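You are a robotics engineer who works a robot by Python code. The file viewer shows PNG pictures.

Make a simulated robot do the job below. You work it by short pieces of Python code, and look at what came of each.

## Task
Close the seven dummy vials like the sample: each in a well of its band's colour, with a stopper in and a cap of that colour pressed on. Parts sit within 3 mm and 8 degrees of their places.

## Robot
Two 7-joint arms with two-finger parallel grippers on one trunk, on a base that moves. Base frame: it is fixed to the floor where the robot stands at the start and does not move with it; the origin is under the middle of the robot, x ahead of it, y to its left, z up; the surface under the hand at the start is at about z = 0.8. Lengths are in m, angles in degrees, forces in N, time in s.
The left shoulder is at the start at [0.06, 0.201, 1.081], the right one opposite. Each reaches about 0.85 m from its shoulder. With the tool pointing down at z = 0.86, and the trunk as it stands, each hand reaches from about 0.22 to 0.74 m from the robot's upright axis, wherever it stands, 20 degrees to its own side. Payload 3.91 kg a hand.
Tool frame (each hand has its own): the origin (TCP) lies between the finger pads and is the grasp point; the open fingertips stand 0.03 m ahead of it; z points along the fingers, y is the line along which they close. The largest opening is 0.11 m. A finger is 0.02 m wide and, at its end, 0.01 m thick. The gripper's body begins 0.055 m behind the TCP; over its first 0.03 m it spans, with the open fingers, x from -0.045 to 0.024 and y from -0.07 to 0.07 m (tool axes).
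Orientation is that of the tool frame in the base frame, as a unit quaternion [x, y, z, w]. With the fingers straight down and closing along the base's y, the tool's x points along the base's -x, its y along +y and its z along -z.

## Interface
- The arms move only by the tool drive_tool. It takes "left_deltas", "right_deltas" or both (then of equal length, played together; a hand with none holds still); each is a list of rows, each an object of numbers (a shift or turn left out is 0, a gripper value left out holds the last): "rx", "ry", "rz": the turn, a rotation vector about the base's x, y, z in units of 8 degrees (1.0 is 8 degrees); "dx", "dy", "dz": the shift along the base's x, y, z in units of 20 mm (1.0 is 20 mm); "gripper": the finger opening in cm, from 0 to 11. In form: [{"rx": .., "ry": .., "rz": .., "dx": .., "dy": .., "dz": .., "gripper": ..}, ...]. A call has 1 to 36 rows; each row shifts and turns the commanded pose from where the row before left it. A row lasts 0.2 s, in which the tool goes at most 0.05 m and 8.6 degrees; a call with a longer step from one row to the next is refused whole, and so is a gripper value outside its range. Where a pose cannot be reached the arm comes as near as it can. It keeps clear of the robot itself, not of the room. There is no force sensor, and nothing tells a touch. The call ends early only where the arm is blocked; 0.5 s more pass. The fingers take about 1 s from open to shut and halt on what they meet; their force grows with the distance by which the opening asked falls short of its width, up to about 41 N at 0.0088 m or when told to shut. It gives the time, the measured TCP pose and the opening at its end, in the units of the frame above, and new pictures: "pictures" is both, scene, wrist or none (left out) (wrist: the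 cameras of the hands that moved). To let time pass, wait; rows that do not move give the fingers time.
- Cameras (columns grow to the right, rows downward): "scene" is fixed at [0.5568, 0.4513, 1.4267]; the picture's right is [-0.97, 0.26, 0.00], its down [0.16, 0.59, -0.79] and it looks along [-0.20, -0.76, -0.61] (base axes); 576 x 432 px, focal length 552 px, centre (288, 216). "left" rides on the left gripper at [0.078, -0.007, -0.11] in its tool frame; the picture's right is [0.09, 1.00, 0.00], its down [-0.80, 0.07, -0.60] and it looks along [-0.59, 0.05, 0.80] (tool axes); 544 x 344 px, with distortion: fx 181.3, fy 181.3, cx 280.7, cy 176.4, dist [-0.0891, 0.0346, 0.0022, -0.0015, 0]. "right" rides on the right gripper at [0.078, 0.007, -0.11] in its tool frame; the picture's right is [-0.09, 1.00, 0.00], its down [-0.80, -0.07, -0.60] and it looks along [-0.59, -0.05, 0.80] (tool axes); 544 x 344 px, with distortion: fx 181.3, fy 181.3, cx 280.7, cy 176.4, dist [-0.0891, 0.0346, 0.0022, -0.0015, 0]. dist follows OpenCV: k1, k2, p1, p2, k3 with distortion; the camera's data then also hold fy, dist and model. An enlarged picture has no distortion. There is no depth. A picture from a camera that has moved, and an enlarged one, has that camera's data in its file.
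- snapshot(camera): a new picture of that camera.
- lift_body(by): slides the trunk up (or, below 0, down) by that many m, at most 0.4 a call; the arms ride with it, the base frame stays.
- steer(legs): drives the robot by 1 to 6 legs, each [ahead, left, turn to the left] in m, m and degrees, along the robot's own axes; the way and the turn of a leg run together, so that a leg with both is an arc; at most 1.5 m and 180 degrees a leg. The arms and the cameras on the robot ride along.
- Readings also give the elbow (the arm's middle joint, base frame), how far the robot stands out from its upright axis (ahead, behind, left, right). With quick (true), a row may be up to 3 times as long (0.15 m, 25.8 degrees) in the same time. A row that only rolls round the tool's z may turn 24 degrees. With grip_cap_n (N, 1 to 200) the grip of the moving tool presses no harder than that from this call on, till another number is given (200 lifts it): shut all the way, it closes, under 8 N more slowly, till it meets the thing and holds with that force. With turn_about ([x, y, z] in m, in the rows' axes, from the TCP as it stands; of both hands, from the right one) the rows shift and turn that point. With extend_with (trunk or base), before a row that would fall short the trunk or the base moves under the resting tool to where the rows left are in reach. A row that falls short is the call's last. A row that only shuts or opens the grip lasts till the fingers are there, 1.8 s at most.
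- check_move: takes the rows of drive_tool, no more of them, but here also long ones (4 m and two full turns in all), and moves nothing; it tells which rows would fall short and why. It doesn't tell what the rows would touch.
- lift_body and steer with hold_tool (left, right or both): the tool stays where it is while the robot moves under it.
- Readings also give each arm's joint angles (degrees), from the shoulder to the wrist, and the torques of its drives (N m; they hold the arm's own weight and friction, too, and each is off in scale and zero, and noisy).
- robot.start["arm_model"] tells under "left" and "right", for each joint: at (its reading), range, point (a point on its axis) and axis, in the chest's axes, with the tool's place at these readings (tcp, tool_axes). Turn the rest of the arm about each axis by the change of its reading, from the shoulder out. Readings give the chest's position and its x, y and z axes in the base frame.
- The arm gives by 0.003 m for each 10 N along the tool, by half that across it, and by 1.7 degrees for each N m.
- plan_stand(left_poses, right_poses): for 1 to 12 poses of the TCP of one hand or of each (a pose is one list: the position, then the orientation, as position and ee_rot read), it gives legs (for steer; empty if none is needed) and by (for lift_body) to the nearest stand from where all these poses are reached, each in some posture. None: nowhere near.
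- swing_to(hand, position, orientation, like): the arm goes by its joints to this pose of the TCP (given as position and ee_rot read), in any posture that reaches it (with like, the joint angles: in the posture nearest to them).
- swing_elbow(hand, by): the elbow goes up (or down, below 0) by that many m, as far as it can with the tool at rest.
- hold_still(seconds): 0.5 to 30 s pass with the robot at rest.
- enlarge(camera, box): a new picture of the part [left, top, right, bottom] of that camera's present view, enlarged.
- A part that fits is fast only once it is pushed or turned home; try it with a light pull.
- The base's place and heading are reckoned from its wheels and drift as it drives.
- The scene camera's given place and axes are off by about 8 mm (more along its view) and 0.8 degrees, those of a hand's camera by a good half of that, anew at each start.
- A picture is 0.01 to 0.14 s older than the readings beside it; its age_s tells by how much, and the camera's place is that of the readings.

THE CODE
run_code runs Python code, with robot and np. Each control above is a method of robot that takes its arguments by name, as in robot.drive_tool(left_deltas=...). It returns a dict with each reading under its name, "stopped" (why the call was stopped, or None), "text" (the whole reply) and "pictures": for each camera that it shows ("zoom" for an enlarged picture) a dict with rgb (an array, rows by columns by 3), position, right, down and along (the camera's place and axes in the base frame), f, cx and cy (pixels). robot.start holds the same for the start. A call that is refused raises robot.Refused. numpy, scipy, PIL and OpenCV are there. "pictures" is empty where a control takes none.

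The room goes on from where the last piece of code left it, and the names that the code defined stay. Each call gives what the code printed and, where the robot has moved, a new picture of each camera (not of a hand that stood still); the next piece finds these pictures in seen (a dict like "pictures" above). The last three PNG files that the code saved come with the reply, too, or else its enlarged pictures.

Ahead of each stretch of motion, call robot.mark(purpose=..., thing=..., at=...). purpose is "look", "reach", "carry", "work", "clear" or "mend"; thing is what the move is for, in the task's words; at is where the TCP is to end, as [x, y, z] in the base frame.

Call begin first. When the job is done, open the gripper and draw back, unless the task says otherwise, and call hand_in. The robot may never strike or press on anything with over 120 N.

Request:
begin()

```text
The code runs in /workdir/runs/start0.
time: 0.0
left_position: [0.4452, -0.0301, 1.0732]
left_ee_rot: [0.0, 1.0, 0.0, -0.001]
left_width: 0.1099
left_joint angles: [-40.2, 38.2, -5.7, 82.6, -13.4, 71.7, 41.0]
left_joint torques: [-4.09, -12.5, 1.41, -6.29, 0.0, 0.06, -0.03]
left_elbow: [0.2208, 0.1668, 1.3773]
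right_position: [0.3276, -0.401, 1.1034]
right_ee_rot: [0.001, 1.0, 0.001, 0.0]
right_width: 0.1099
right_joint angles: [21.2, -3.5, -0.7, 103.6, -19.4, 73.1, -17.3]
right_joint torques: [-2.28, -7.14, 1.89, -6.26, 0.03, 0.1, -0.01]
right_elbow: [0.0392, -0.3075, 1.4018]
trunk travel left (down, up): [-0.525, 0.065]
robot x, y, heading: [-0.0036, -0.0027, 0.1]
stands out: [0.498, 0.287, 0.298, 0.47]
chest position: [0.002, -0.0011, 1.0805]
chest axes: [[1.0, 0.0, -0.0014], [0.0, 1.0, 0.001], [0.0014, -0.001, 1.0]]
at 0 s; pictures: scene, right, left
```

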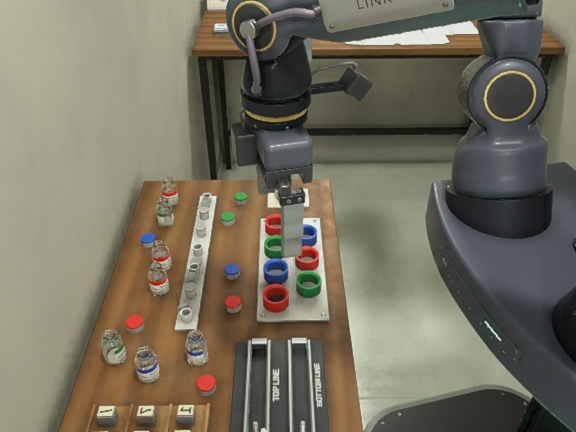

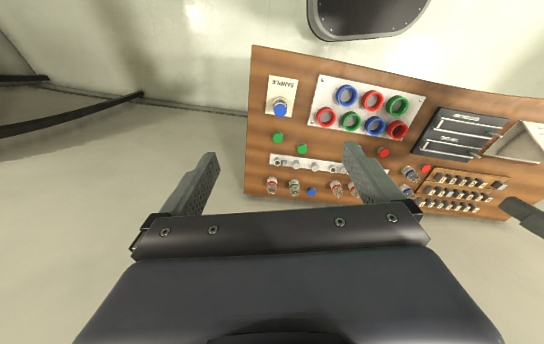

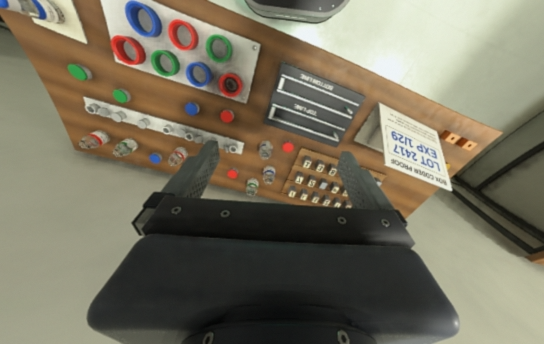

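```python
import pprint
from PIL import Image
s=robot.start
print({k:v for k,v in s.items() if k not in('pictures','text')})
for k,p in s['pictures'].items():
    print(k,{a:b for a,b in p.items() if a!='rgb'})
def big(p,name,k=2):
    im=Image.fromarray(p['rgb']); im=im.resize((im.width*k,im.height*k),Image.LANCZOS); im.save(name)
Z={}
for n,b in {'a':[120,165,260,300],'b':[85,270,245,410],'c':[220,170,360,330]}.items():
    r=robot.enlarge(camera='scene',box=b)
    Z[n]=r['pictures']['zoom']
    print(n,Z[n]['rgb'].shape,{a:b for a,b in Z[n].items() if a!='rgb'})
```

```text
{'stopped': None, 'time': 0.0, 'left_position': [0.4452, -0.0301, 1.0732], 'left_ee_rot': [0.0, 1.0, 0.0, -0.001], 'left_width': 0.1099, 'left_joint angles': [-40.2, 38.2, -5.7, 82.6, -13.4, 71.7, 41.0], 'left_joint torques': [-4.09, -12.5, 1.41, -6.29, 0.0, 0.06, -0.03], 'left_elbow': [0.2208, 0.1668, 1.3773], 'right_position': [0.3276, -0.401, 1.1034], 'right_ee_rot': [0.001, 1.0, 0.001, 0.0], 'right_width': 0.1099, 'right_joint angles': [21.2, -3.5, -0.7, 103.6, -19.4, 73.1, -17.3], 'right_joint torques': [-2.28, -7.14, 1.89, -6.26, 0.03, 0.1, -0.01], 'right_elbow': [0.0392, -0.3075, 1.4018], 'trunk travel left (down, up)': [-0.525, 0.065], 'robot x, y, heading': [-0.0036, -0.0027, 0.1], 'stands out': [0.498, 0.287, 0.298, 0.47], 'chest position': [0.002, -0.0011, 1.0805], 'chest axes': [[1.0, 0.0, -0.0014], [0.0, 1.0, 0.001], [0.0014, -0.001, 1.0]], 'arm_model': {'left': {'at': [-40.21, 38.18, -5.67, 82.57, -13.44, 71.7, 40.99], 'range': [[-129.0, 129.0], [-84.0, 118.0], [-147.0, 147.0], [2.0, 152.0], [-164.0, 164.0], [-115.0, 115.0], [-172.0, 172.0]], 'point': [[0.0587, 0.1471, -0.151], [0.0585, 0.2024, 0.0001], [0.1062, 0.1919, 0.0889], [0.2176, 0.1672, 0.2962], [0.2892, 0.1049, 0.2651], [0.4414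, -0.0273, 0.1989], [0.4415, -0.0274, 0.1289]], 'axis': [[-0.0013, 0.3438, 0.9391], [0.6459, 0.7172, -0.2617], [-0.4708, 0.1044, -0.876], [0.5834, 0.7817, -0.2204], [-0.7171, 0.6232, 0.312], [0.6561, 0.7547, 0.0004], [-0.0019, 0.0011, 1.0]], 'slides': [False, False, False, False, False, False, False], 'tcp': [0.4417, -0.0275, -0.0061], 'tool_axes': [[-1.0, 0.0001, -0.0019], [0.0001, 1.0, -0.0011], [0.0019, -0.0011, -1.0]]}, 'right': {'at': [21.16, -3.48, -0.71, 103.56, -19.44, 73.11, -17.29], 'range': [[-129.0, 129.0], [-84.0, 118.0], [-147.0, 147.0], [2.0, 152.0], [-164.0, 164.0], [-115.0, 115.0], [-172.0, 172.0]], 'point': [[0.0587, -0.1453, -0.1507], [0.0585, -0.2004, 0.0005], [0.0526, -0.2329, 0.0964], [0.0389, -0.3088, 0.32], [0.1302, -0.3372, 0.2912], [0.3241, -0.3976, 0.23], [0.3243, -0.3977, 0.16]], 'axis': [[0.0013, 0.342, -0.9397], [0.3606, 0.8763, 0.3194], [-0.0579, -0.3208, 0.9454], [0.3721, 0.8718, 0.3186], [0.9141, -0.2847, -0.2887], [0.2973, 0.9548, -0.0001], [0.0018, -0.0007, -1.0]], 'slides': [False, False, False, False, False, False, False], 'tcp': [0.3245, -0.3977, 0.025], 'tool_axes': [[-1.0, 0.0, -0.0018], [0.0, 1.0, -0.0007], [0.0018, -0.0007, -1.0]]}}}
scene {'position': array([0.5568, 0.4513, 1.4267]), 'right': array([-0.9663,  0.2572,  0.    ]), 'down': array([ 0.1576,  0.5921, -0.7903]), 'along': array([-0.2033, -0.7637, -0.6127]), 'f': 552.0, 'cx': 288.0, 'cy': 216.0, 'age_s': 0.047}
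right {'position': array([ 0.2499, -0.3942,  1.2133]), 'right': array([ 8.820e-02,  9.961e-01, -5.000e-04]), 'down': array([ 0.8026, -0.0707,  0.5924]), 'along': array([ 0.5901, -0.0526, -0.8056]), 'f': 181.3, 'cx': 280.7, 'cy': 176.4, 'fy': 181.3, 'dist': array([-0.0891,  0.0346,  0.0022, -0.0015,  0.    ]), 'model': 'radial', 'age_s': 0.033}
left {'position': array([ 0.3675, -0.0362,  1.1827]), 'right': array([-8.790e-02,  9.961e-01,  7.000e-04]), 'down': array([0.8011, 0.0703, 0.5944]), 'along': array([ 0.592 ,  0.0527, -0.8042]), 'f': 181.3, 'cx': 280.7, 'cy': 176.4, 'fy': 181.3, 'dist': array([-0.0891,  0.0346,  0.0022, -0.0015,  0.    ]), 'model': 'radial', 'age_s': 0.029}
a (432, 576, 3) {'position': array([0.5568, 0.4513, 1.4267]), 'right': array([-0.9663,  0.2572,  0.    ]), 'down': array([ 0.1576,  0.5921, -0.7903]), 'along': array([-0.2033, -0.7637, -0.6127]), 'f': 1766.3, 'cx': 601.6, 'cy': 163.2, 'age_s': 0.047}
b (432, 576, 3) {'position': array([0.5568, 0.4513, 1.4267]), 'right': array([-0.9663,  0.2572,  0.    ]), 'down': array([ 0.1576,  0.5921, -0.7903]), 'along': array([-0.2033, -0.7637, -0.6127]), 'f': 1703.2, 'cx': 667.5, 'cy': -166.6, 'age_s': 0.047}
c (432, 576, 3) {'position': array([0.5568, 0.4513, 1.4267]), 'right': array([-0.9663,  0.2572,  0.    ]), 'down': array([ 0.1576,  0.5921, -0.7903]), 'along': array([-0.2033, -0.7637, -0.6127]), 'f': 1490.3, 'cx': 282.6, 'cy': 124.2, 'age_s': 0.047}
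at 0 s; pictures: 002_zoom.png, 003_zoom.png, 004_zoom.png
```

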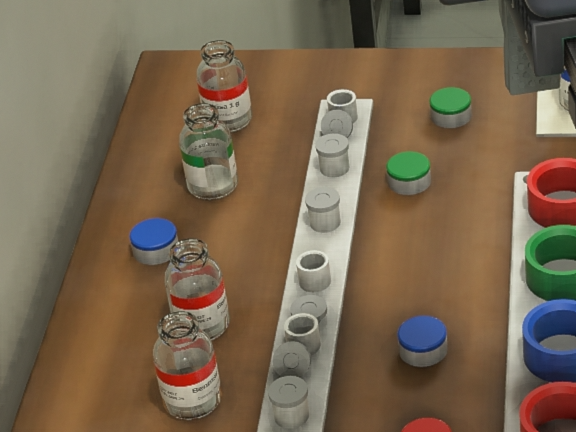

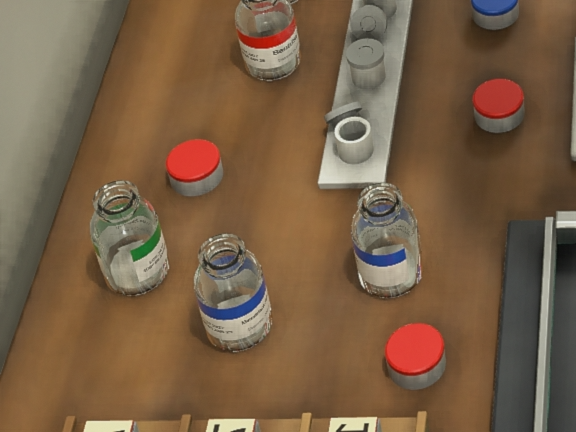

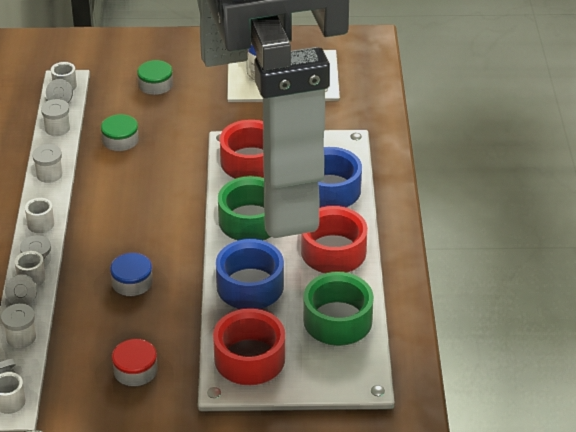

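```python
for n,b in {'d':[165,185,245,255],'e':[155,240,235,300],'f':[150,280,230,340]}.items():
    r=robot.enlarge(camera='scene',box=b)
    Z[n]=r['pictures']['zoom']
    big(Z[n],f'{n}.png')
```

```text
at 0 s; pictures: d.png, e.png, f.png
```

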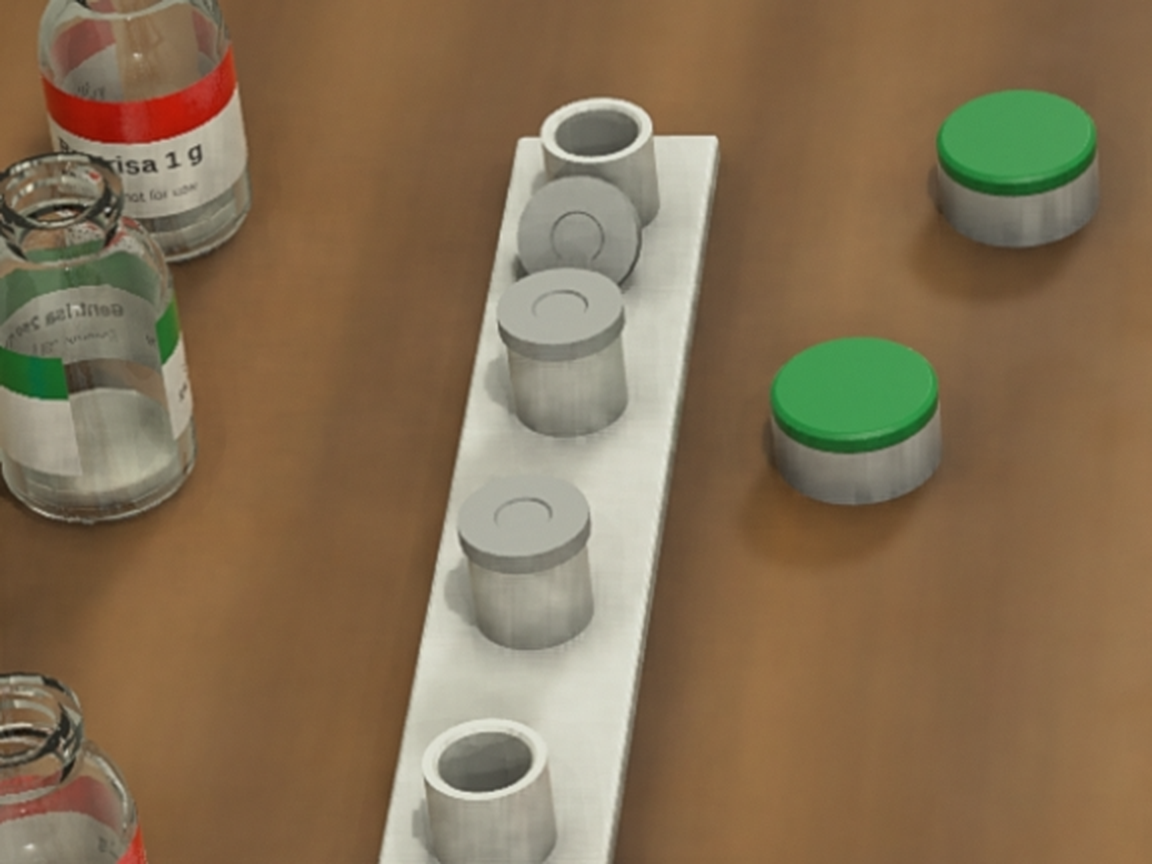

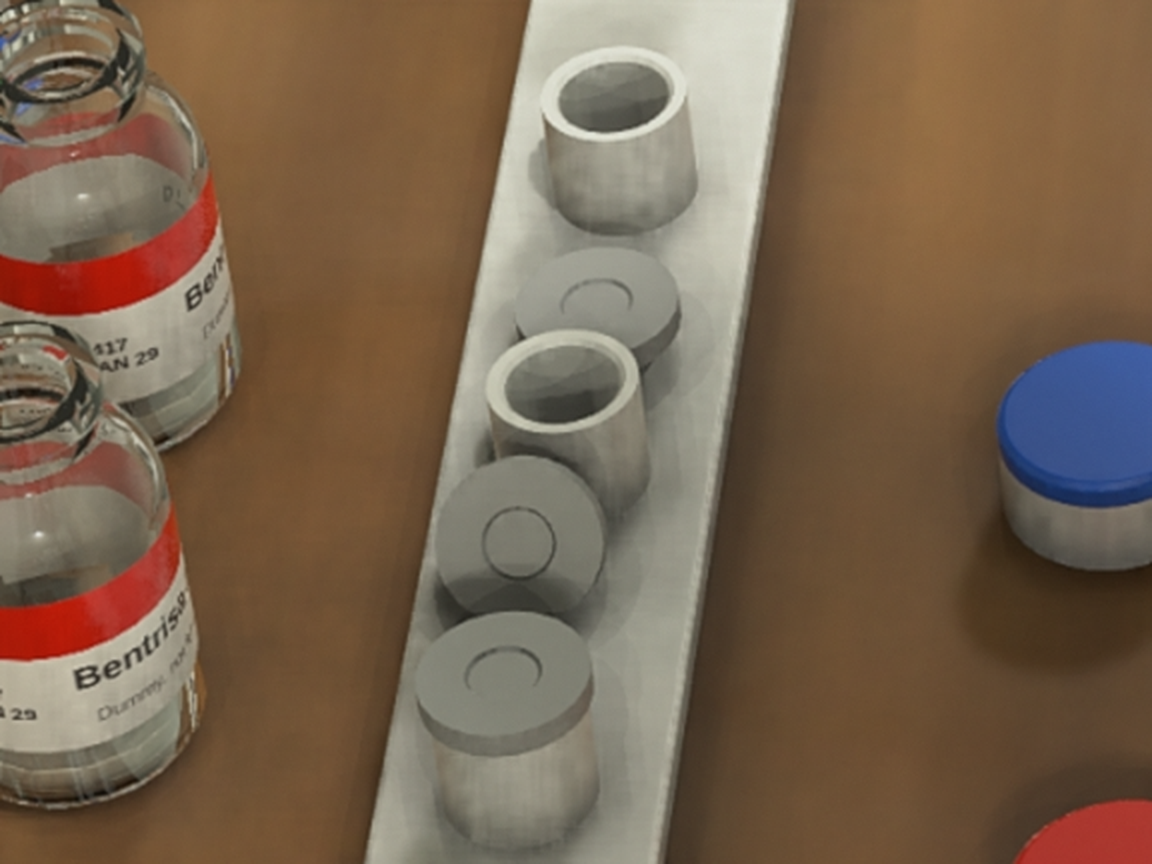

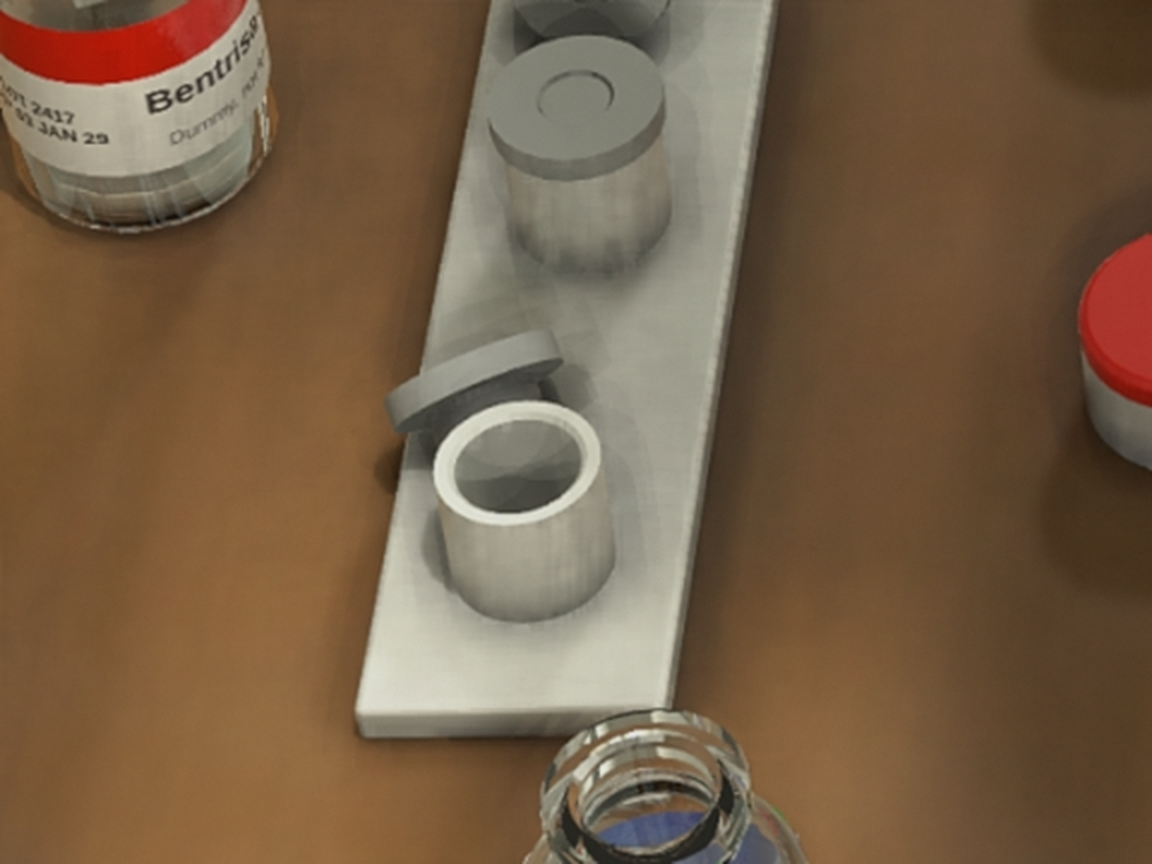

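```python
for n,(c,b) in {'g':('left',[70,85,165,145]),'h':('left',[155,105,250,165]),'i':('right',[260,140,355,200])}.items():
    r=robot.enlarge(camera=c,box=b)
    Z[n]=r['pictures']['zoom']
    big(Z[n],f'{n}.png')
    print(n,Z[n]['rgb'].shape,{a:b for a,b in Z[n].items() if a!='rgb'})
```

```text
g (346, 544, 3) {'position': array([ 0.3675, -0.0362,  1.1827]), 'right': array([-8.790e-02,  9.961e-01,  7.000e-04]), 'down': array([0.8011, 0.0703, 0.5944]), 'along': array([ 0.592 ,  0.0527, -0.8042]), 'f': 963.3, 'cx': 1178.9, 'cy': 518.3, 'age_s': 0.029}
h (346, 544, 3) {'position': array([ 0.3675, -0.0362,  1.1827]), 'right': array([-8.790e-02,  9.961e-01,  7.000e-04]), 'down': array([0.8011, 0.0703, 0.5944]), 'along': array([ 0.592 ,  0.0527, -0.8042]), 'f': 980.1, 'cx': 710.1, 'cy': 406.4, 'age_s': 0.029}
i (346, 544, 3) {'position': array([ 0.2499, -0.3942,  1.2133]), 'right': array([ 8.820e-02,  9.961e-01, -5.000e-04]), 'down': array([ 0.8026, -0.0707,  0.5924]), 'along': array([ 0.5901, -0.0526, -0.8056]), 'f': 1020.2, 'cx': 117.0, 'cy': 210.0, 'age_s': 0.033}
at 0 s; pictures: g.png, h.png, i.png
```

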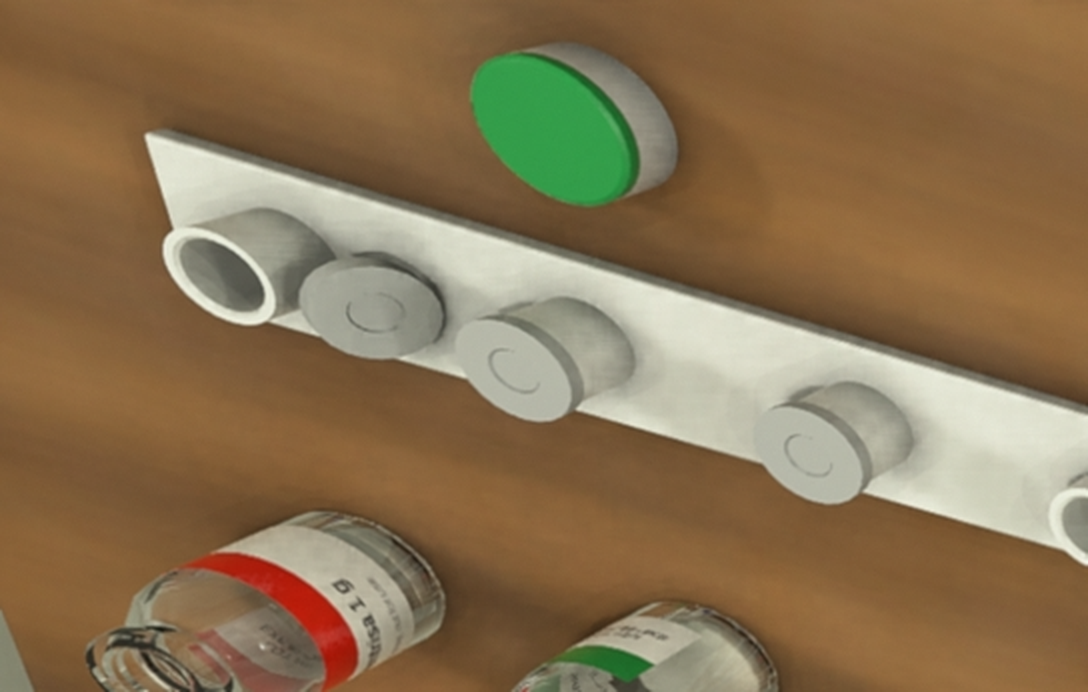

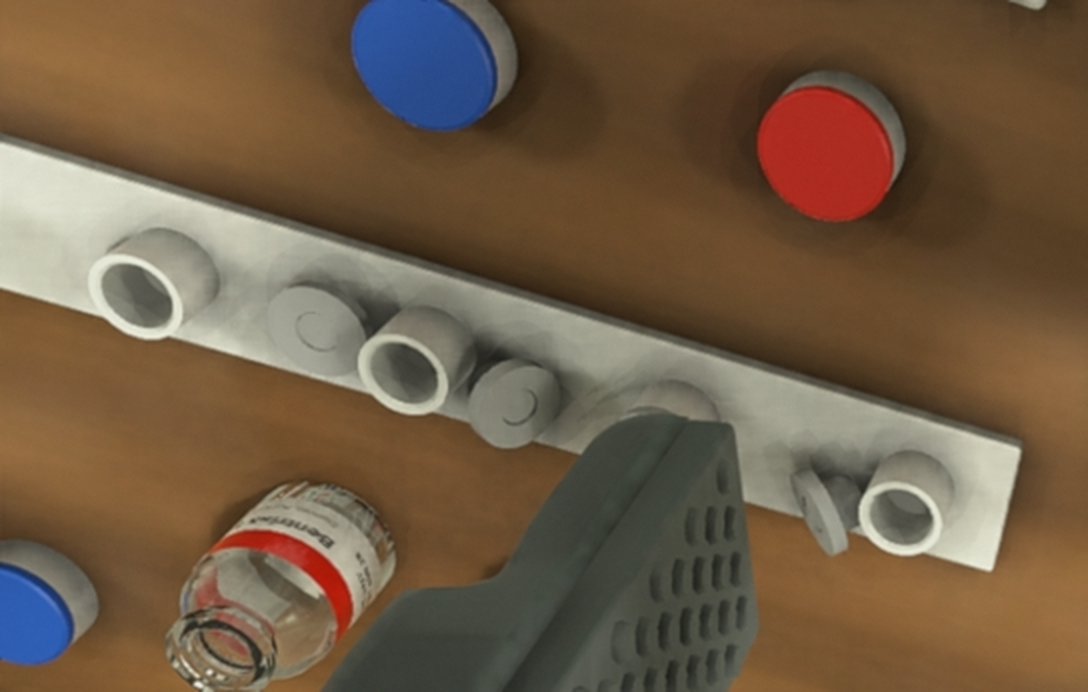

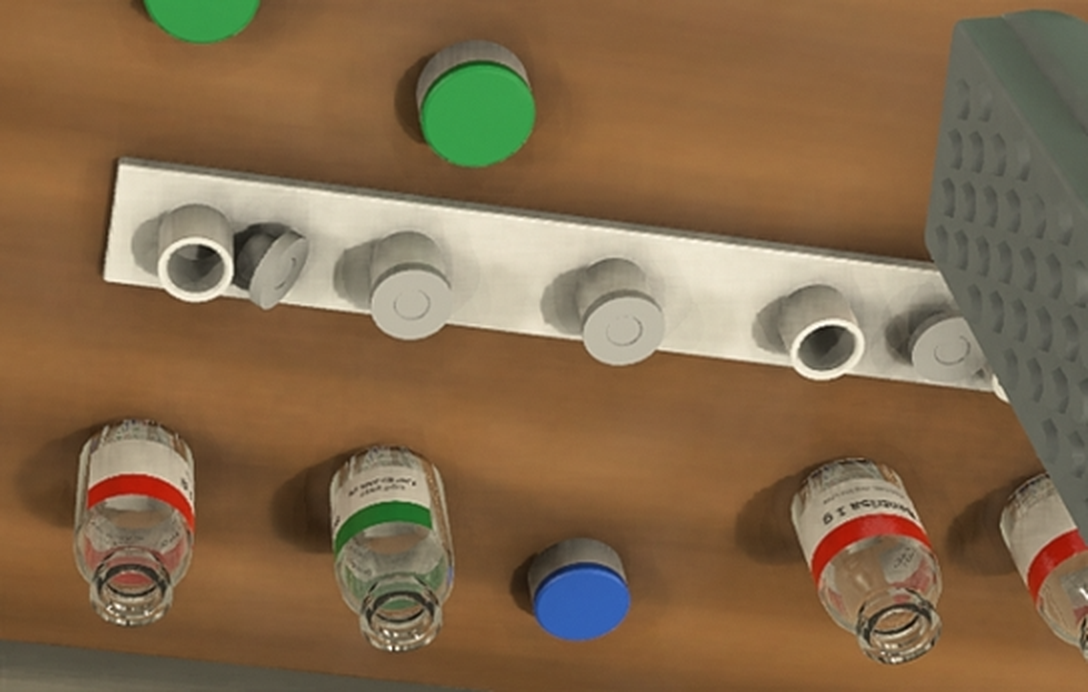

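```python
for n,(c,b) in {'j':('right',[250,70,325,125]),'k':('right',[305,70,425,150]),'l':('left',[185,40,265,105])}.items():
    r=robot.enlarge(camera=c,box=b)
    Z[n]=r['pictures']['zoom']
    big(Z[n],f'{n}.png')
    print(n,Z[n]['rgb'].shape,{a:b for a,b in Z[n].items() if a in('f','cx','cy')})
```

```text
j (346, 544, 3) {'f': 1068.3, 'cx': 229.3, 'cy': 650.9}
k (346, 544, 3) {'f': 717.1, 'cx': -81.1, 'cy': 450.4}
l (346, 544, 3) {'f': 868.0, 'cx': 551.8, 'cy': 692.9}
at 0 s; pictures: j.png, k.png, l.png
```

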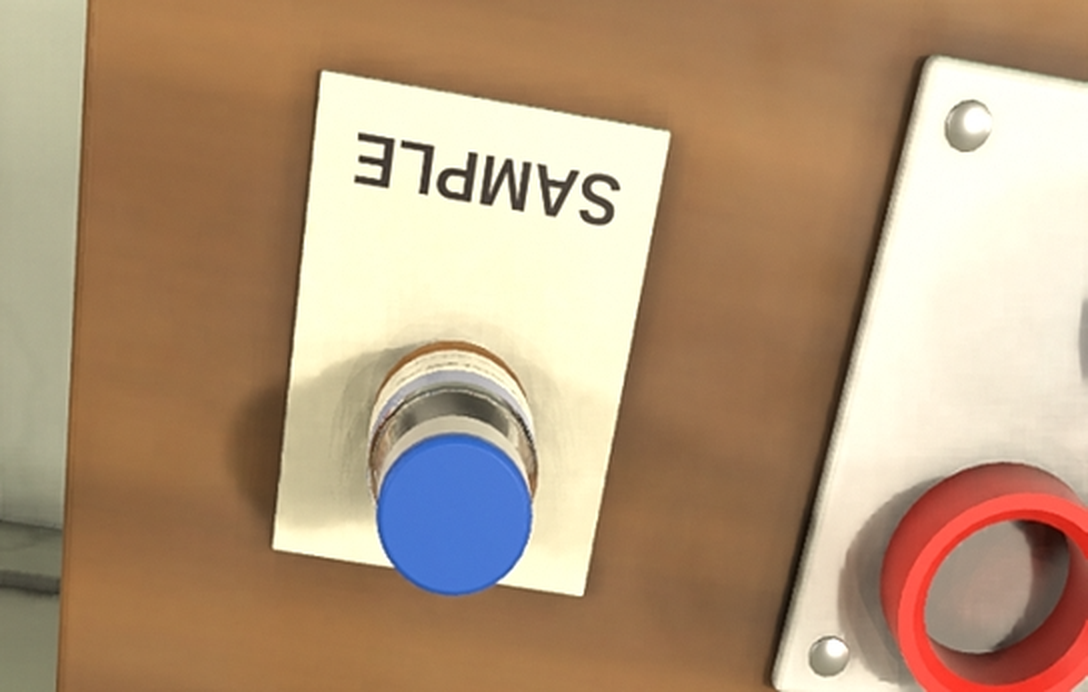

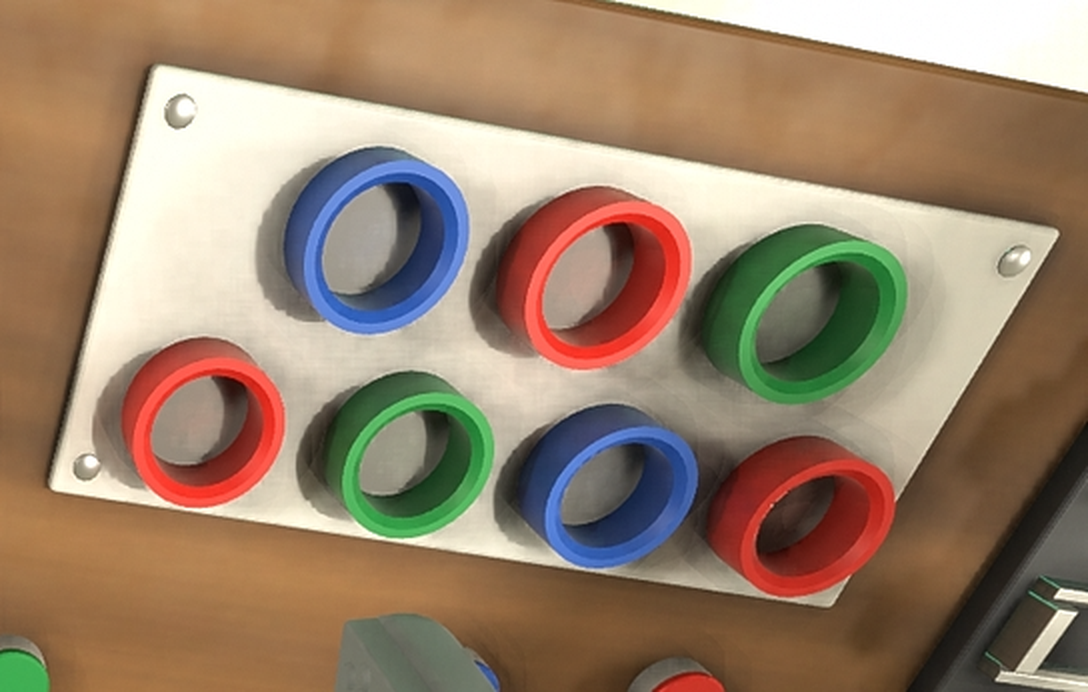

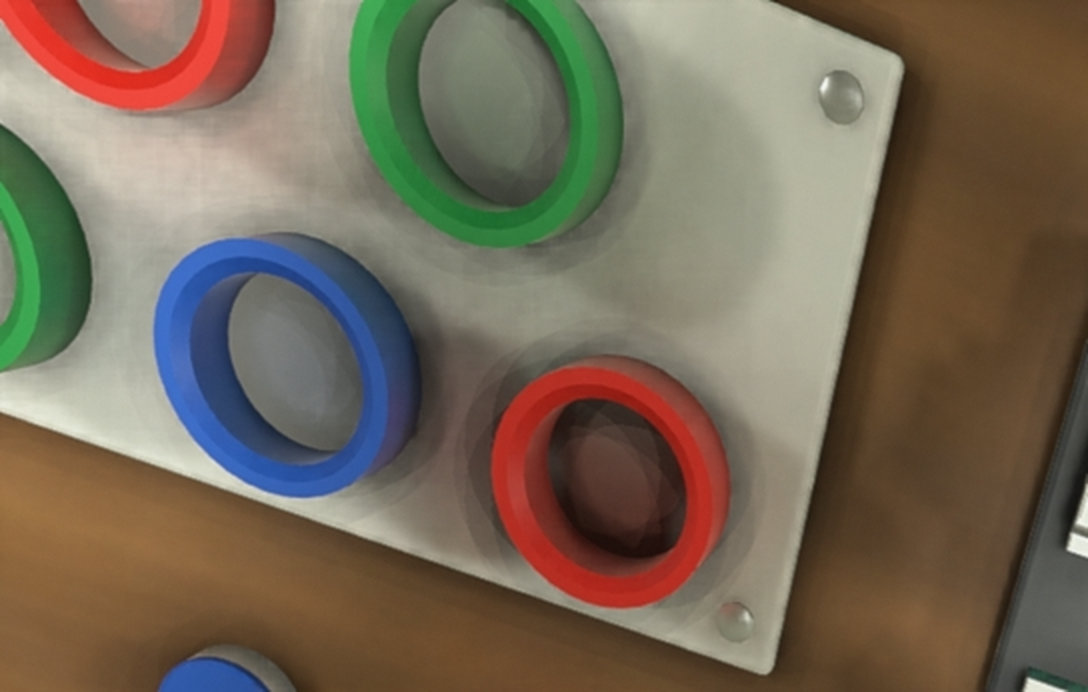

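```python
import cv2
from scipy.spatial.transform import Rotation as Rot
from scipy.optimize import least_squares
def ray(p,u,v):
    if 'dist' in p and p.get('dist') is not None and np.any(p['dist']):
        K=np.array([[p['f'],0,p['cx']],[0,p.get('fy',p['f']),p['cy']],[0,0,1]])
        x,y=cv2.undistortPoints(np.array([[[u,v]]],float),K,np.array(p['dist']))[0,0]
    else:
        x=(u-p['cx'])/p['f']; y=(v-p['cy'])/p['f']
    d=x*p['right']+y*p['down']+p['along']; return np.array(p['position']),d/np.linalg.norm(d)
def tri(obs):
    A=np.zeros((3,3));b=np.zeros(3);rs=[]
    for p,u,v in obs:
        o,d=ray(p,u,v);M=np.eye(3)-np.outer(d,d);A+=M;b+=M@o;rs.append((o,M))
    x=np.linalg.solve(A,b)
    return x,[round(1000*np.linalg.norm(M@(x-o)),1) for o,M in rs]
def onz(p,u,v,z):
    o,d=ray(p,u,v);return o+d*(z-o[2])/d[2]
np.set_printoptions(precision=4,suppress=True,linewidth=160)
h=lambda n,u,v:(Z[n],u/2,v/2)
T={'sl1':[h('d',597,130),h('g',219,274),h('i',195,268)],
'st2':[h('d',560,305),h('g',514,370),h('i',410,305)],
'st3':[h('d',523,515),h('g',808,454),h('i',623,330)],
'sl4':[h('e',614,93),h('h',135,295),h('i',827,348)],
'sl5':[h('e',562,381),h('h',403,373)],
'sl7':[h('f',517,462),h('h',900,517)],
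'capG2':[h('d',854,388),h('g',549,129),h('i',477,116)],
'stripc1':[h('d',718,137),h('g',146,134),h('i',119,160)],
'stripc2':[h('f',357,711),h('h',992,570)],
'LA':[h('d',577,238),h('g',375,311),h('i',285,270)],
'LB':[h('e',597,297),h('h',314,331),h('i',951,348)],
'LC':[h('e',519,542),h('h',519,405)],
'vR1':[(Z['a'],217,50),h('g',130,665),h('i',131,597)],
'vG1':[(Z['a'],202,114),h('i',401,620)],
'vR2':[(Z['a'],188,251),h('h',220,655),h('i',898,634)],
'wellR3':[(Z['c'],250,333),h('k',815,528),h('l',604,486)],
'wellB2':[(Z['c'],250,261),h('k',622,496),h('l',272,367)],
'screw':[(Z['c'],378,391),h('k',1014,261),h('l',841,97)],
'screw2':[(Z['c'],356,136),h('k',180,110)],
}
for k,o in T.items(): print(k,*tri(o))
```

```text
sl1 [ 0.4945 -0.4214  0.813 ] [np.float64(9.1), np.float64(5.4), np.float64(5.5)]
st2 [ 0.5067 -0.3726  0.8166] [np.float64(8.9), np.float64(5.4), np.float64(5.5)]
st3 [ 0.5185 -0.3236  0.8167] [np.float64(8.5), np.float64(5.3), np.float64(5.1)]
sl4 [ 0.5303 -0.2749  0.8138] [np.float64(8.1), np.float64(5.2), np.float64(4.9)]
sl5 [ 0.538  -0.2154  0.8253] [np.float64(4.4), np.float64(4.4)]
sl7 [ 0.5621 -0.1227  0.8233] [np.float64(4.4), np.float64(4.4)]
capG2 [ 0.4659 -0.3559  0.8048] [np.float64(8.6), np.float64(5.1), np.float64(4.8)]
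stripc1 [ 0.4746 -0.4374  0.7965] [np.float64(9.3), np.float64(6.1), np.float64(5.0)]
stripc2 [ 0.5816 -0.1075  0.8082] [np.float64(4.4), np.float64(4.4)]
LA [ 0.5008 -0.4011  0.8076] [np.float64(8.8), np.float64(5.5), np.float64(5.0)]
LB [ 0.5365 -0.2442  0.8096] [np.float64(7.8), np.float64(5.4), np.float64(4.5)]
LC [ 0.5457 -0.1969  0.8197] [np.float64(4.4), np.float64(4.4)]
vR1 [ 0.5607 -0.4425  0.8473] [np.float64(8.8), np.float64(3.4), np.float64(6.8)]
vG1 [ 0.5724 -0.3806  0.847 ] [np.float64(7.1), np.float64(7.1)]
vR2 [ 0.5917 -0.2601  0.8468] [np.float64(8.0), np.float64(5.1), np.float64(5.7)]
wellR3 [ 0.4292 -0.1261  0.819 ] [np.float64(6.9), np.float64(3.8), np.float64(4.6)]
wellB2 [ 0.4147 -0.1841  0.819 ] [np.float64(6.8), np.float64(3.3), np.float64(4.6)]
screw [ 0.3662 -0.0832  0.7986] [np.float64(6.6), np.float64(2.9), np.float64(4.6)]
screw2 [ 0.3073 -0.3101  0.7971] [np.float64(4.9), np.float64(4.9)]
at 0 s; pictures: none, as the robot has not moved
```

```python
for n,(c,b) in {'m':('right',[140,135,260,225]),'n':('right',[320,125,440,215]),'o':('scene',[240,160,345,270])}.items():
    r=robot.enlarge(camera=c,box=b)
    Z[n]=r['pictures']['zoom']
    big(Z[n],f'{n}.png')
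    print(n,Z[n]['rgb'].shape,{a:b for a,b in Z[n].items() if a in('f','cx','cy')})
print(r.keys()); print(r['text'])
```

```text
m (346, 544, 3) {'f': 665.9, 'cx': 580.0, 'cy': 160.2}
n (346, 544, 3) {'f': 656.9, 'cx': -106.4, 'cy': 199.0}
o (432, 576, 3) {'f': 2167.8, 'cx': 270.3, 'cy': 219.9}
dict_keys(['stopped', 'text', '3.93 times; it has an f, cx and cy of its own', 'pictures'])
3.93 times; it has an f, cx and cy of its own
at 0 s; pictures: m.png, n.png, o.png
```

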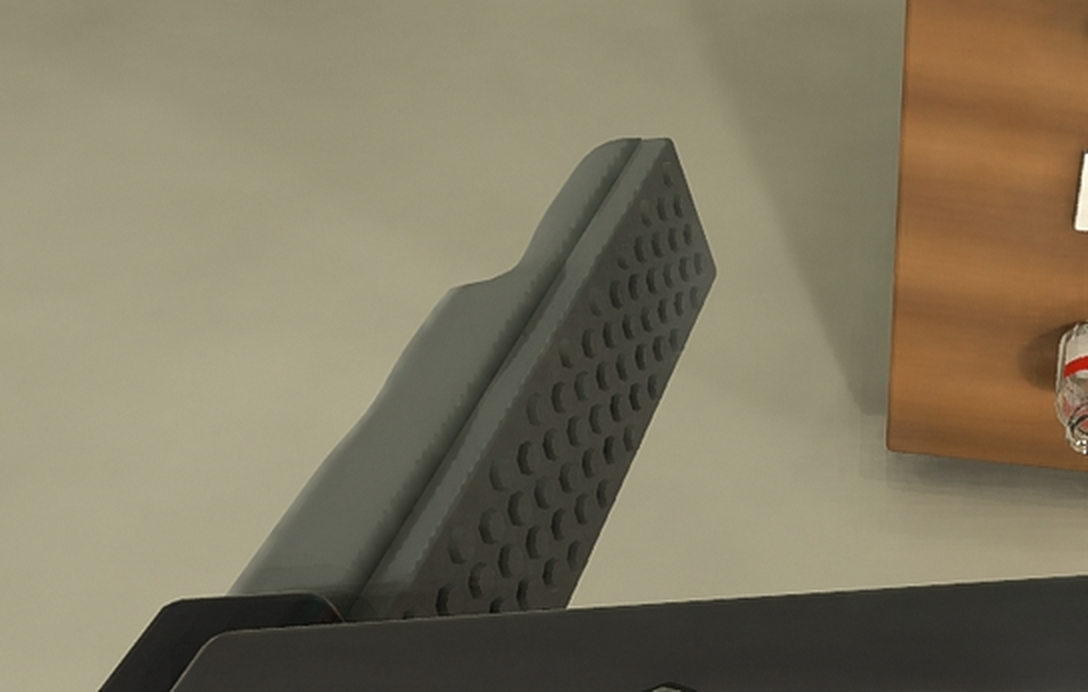

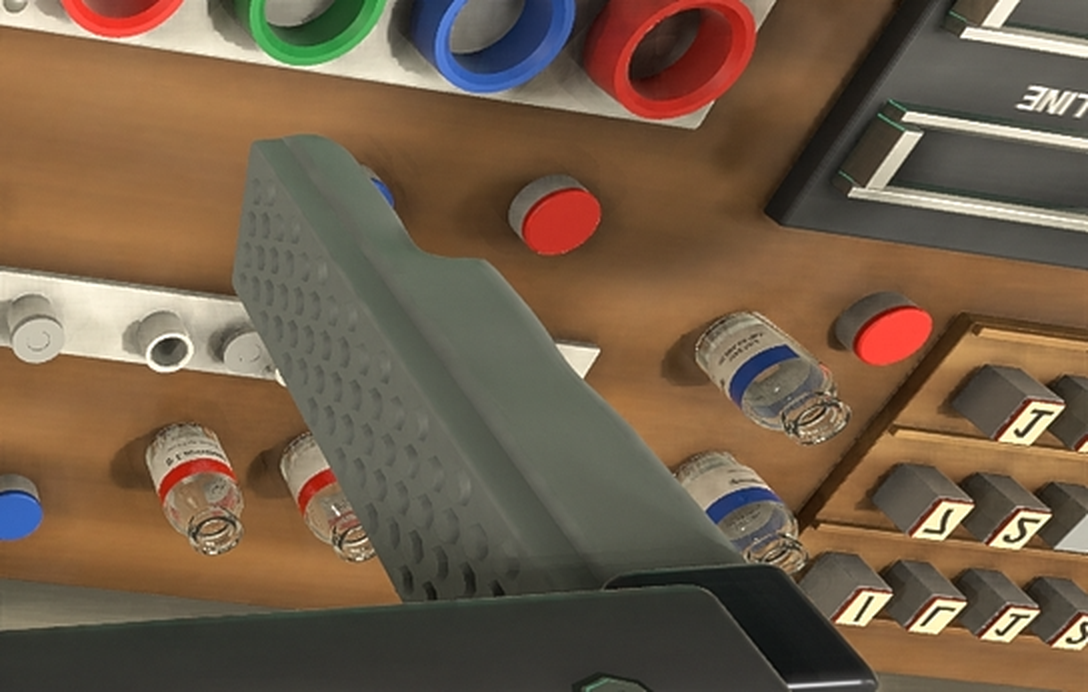

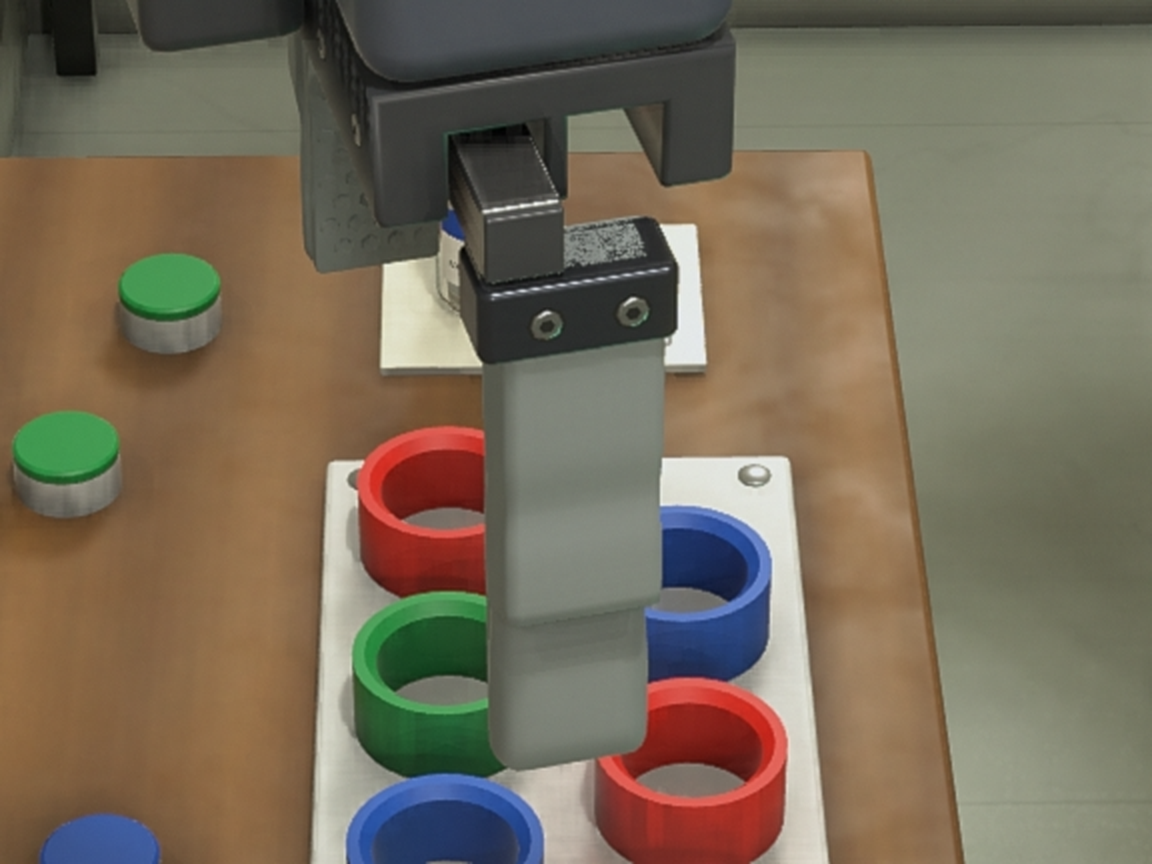

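```python
import time
from scipy.ndimage import map_coordinates, gaussian_filter, gaussian_filter1d
from PIL import ImageDraw
CAL={c:np.zeros(6) for c in('scene','left','right')}   # t (cam axes), w
POSE={}      # pose id -> dict(cam,pos,R)
CUR={}       # cam -> pose id now
PCOR={}      # pose id -> small correction
def orth(R):
    u,_,vt=np.linalg.svd(R);return u@vt
def repose(p): return np.array(p['position'],float),orth(np.c_[p['right'],p['down'],p['along']])
def reg(cam,p):
    pos,R=repose(p)
    if cam in CUR and np.allclose(POSE[CUR[cam]]['pos'],pos,atol=1e-7) and np.allclose(POSE[CUR[cam]]['R'],R,atol=1e-7): return CUR[cam]
    i=len(POSE);POSE[i]=dict(cam=cam,pos=pos,R=R);CUR[cam]=i;return i
for c in CAL: reg(c,s['pictures'][c])
RAW={c:{k:v for k,v in s['pictures'][c].items() if k!='rgb'} for c in CAL}
def campose(i,cal=None,pc=None):
    P=POSE[i];c=(cal or CAL)[P['cam']]+((PCOR if pc is None else pc).get(i,0))
    return P['pos']+P['R']@c[:3],P['R']@Rot.from_rotvec(c[3:]).as_matrix()
def proj(v,X):
    o,R=campose(v['id']);q=(np.asarray(X)-o)@R
    return np.stack([v['f']*q[...,0]/q[...,2]+v['cx'],v['f']*q[...,1]/q[...,2]+v['cy']],-1)
def vray(v,u,w):
    o,R=campose(v['id']);d=R@np.array([(u-v['cx'])/v['f'],(w-v['cy'])/v['f'],1]);return o,d/np.linalg.norm(d)
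def vz(v,u,w,z):
    o,d=vray(v,u,w);return o+d*(z-o[2])/d[2]
def vtri(obs):
    A=np.zeros((3,3));b=np.zeros(3);rs=[]
    for v,u,w in obs:
        o,d=vray(v,u,w);M=np.eye(3)-np.outer(d,d);A+=M;b+=M@o;rs.append((o,M))
    x=np.linalg.solve(A,b)
    return x,[round(float(1000*np.linalg.norm(M@(x-o))),2) for o,M in rs]
def rawpix(cam,X):
    o,R=campose(CUR[cam]);q=(np.asarray(X)-o)@R;p=RAW[cam]
    K=np.array([[p['f'],0,p['cx']],[0,p['f'],p['cy']],[0,0,1]])
    uv,_=cv2.projectPoints(q.reshape(1,3),np.zeros(3),np.zeros(3),K,np.array(p.get('dist',np.zeros(5)),float))
    return uv.ravel(),q[2]
def zoombox(cam,b):
    p=robot.enlarge(camera=cam,box=[int(x) for x in b])['pictures']['zoom']
    return dict(rgb=p['rgb'],f=p['f'],cx=p['cx'],cy=p['cy'],id=reg(cam,p),cam=cam)
def look(cam,X,k=6):
    W,H=(576,432) if cam=='scene' else (544,344)
    (u,w),d=rawpix(cam,X);a,b=W/k/2,H/k/2
    u=min(max(u,a),W-a);w=min(max(w,b),H-b)
    return zoombox(cam,[round(u-a),round(w-b),round(u+a),round(w+b)])
for n in Z:
    cam='scene' if Z[n]['position'][2]>1.4 else ('left' if Z[n]['position'][1]>-0.2 else 'right')
    Z[n]['id']=CUR[cam];Z[n]['cam']=cam
def basis(n):
    n=np.asarray(n,float);n=n/np.linalg.norm(n);a=np.array([1.,0,0]) if abs(n[0])<.9 else np.array([0,1.,0])
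    e1=a-n*(a@n);e1/=np.linalg.norm(e1);return e1,np.cross(n,e1)
def circ(c,r,n=(0,0,1),N=90):
    e1,e2=basis(n);t=np.linspace(0,2*np.pi,N,endpoint=False)
    return np.asarray(c)+r*(np.outer(np.cos(t),e1)+np.outer(np.sin(t),e2))
def samp(im,uv):
    return np.stack([map_coordinates(im[...,k],[uv[...,1],uv[...,0]],order=1,mode='nearest') for k in range(im.shape[2])],-1)
def show(v,name,pts=(),k=2,crop=None):
    im=Image.fromarray(v['rgb']);im=im.resize((im.width*k,im.height*k),Image.BICUBIC);d=ImageDraw.Draw(im)
    cols=['yellow','magenta','cyan','lime','orange','white']
    for j,P in enumerate(pts):
        P=np.atleast_2d(P);uv=proj(v,P) if P.shape[1]==3 else P
        for u,w in (uv+.5)*k-.5: d.ellipse([u-1,w-1,u+1,w+1],fill=cols[j%6])
    if crop is not None: im=im.crop([int(c*k) for c in crop])
    if name: im.save(name)
    return im
def sheet(ims,name,nc=3):
    w=max(i.width for i in ims);hh=max(i.height for i in ims);nr=-(-len(ims)//nc)
    S=Image.new('RGB',(w*nc,hh*nr))
    for j,i in enumerate(ims):S.paste(i,(j%nc*w,j//nc*hh))
    S.save(name)
# first bundle, from hand-picked points
OBS=[]  # (name, pose id, x, y (normalised), sigma)
def addobs(name,v,u,w,sig=1.0): OBS.append((name,v['id'],(u-v['cx'])/v['f'],(w-v['cy'])/v['f'],sig/v['f']))
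PTS={}
for k,o in T.items():
    if k[0]=='v':continue
    for v,u,w in o: addobs(k,v,u-.25,w-.25,1.5)
    PTS[k]=tri(o)[0]
# tool pose of a camera pose id
NOM={}
for c in('left','right'):
    Rt=Rot.from_quat(s[c+'_ee_rot']).as_matrix();pos,R=repose(s['pictures'][c])
    print(c,Rt.T@(pos-np.array(s[c+'_position'])),'\n',Rt.T@R)
t0=time.time();v=look('right',PTS['st2']);print(time.time()-t0,v['f'],v['rgb'].shape)
# fingertips by the nominal camera
for n,pts in(('m',[(668,139),(717,272)]),('n',[(252,142),(232,281)])):
    Rt=Rot.from_quat(s['right_ee_rot']).as_matrix()
    for u,w in pts:
        o,d=vray(Z[n],u/2,w/2);o=Rt.T@(o-np.array(s['right_position']));d=Rt.T@d
        print(n,o+d*(0.03-o[2])/d[2])
```

```text
left [ 0.0779 -0.0061 -0.1093] 
 [[ 0.0879 -0.7999 -0.5936]
 [ 0.9961  0.0703  0.0528]
 [-0.0005 -0.596   0.803 ]]
right [ 0.0777  0.0069 -0.1099] 
 [[-0.0862 -0.8027 -0.5902]
 [ 0.9963 -0.0679 -0.0531]
 [ 0.0025 -0.5925  0.8055]]
0.9055824279785156 1069.0 (346, 544, 3)
m [ 0.0068 -0.0582  0.03  ]
m [-0.0124 -0.0578  0.03  ]
n [0.0073 0.0543 0.03  ]
n [-0.0115  0.0541  0.03  ]
at 0 s; pictures: 017_zoom.png
```

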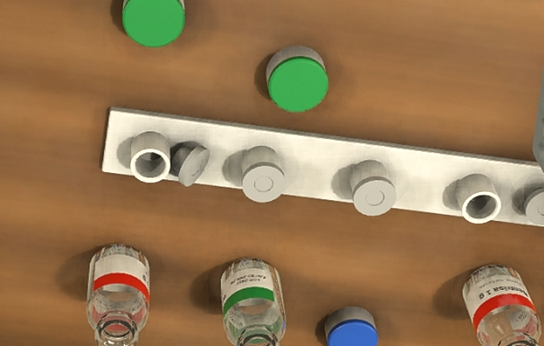

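```python
ims=[]
F={}
for c,bs in(('right',[[165,137,256,195],[305,127,396,185]]),('left',[[165,127,256,185],[305,137,396,195]])):
    for j,b in enumerate(bs):
        F[c,j]=zoombox(c,b)
        ims.append(show(F[c,j],None,k=2,crop=(170,40,370,260)))
sheet(ims,'a.png',nc=4)
```

```text
at 0 s; pictures: a.png
```

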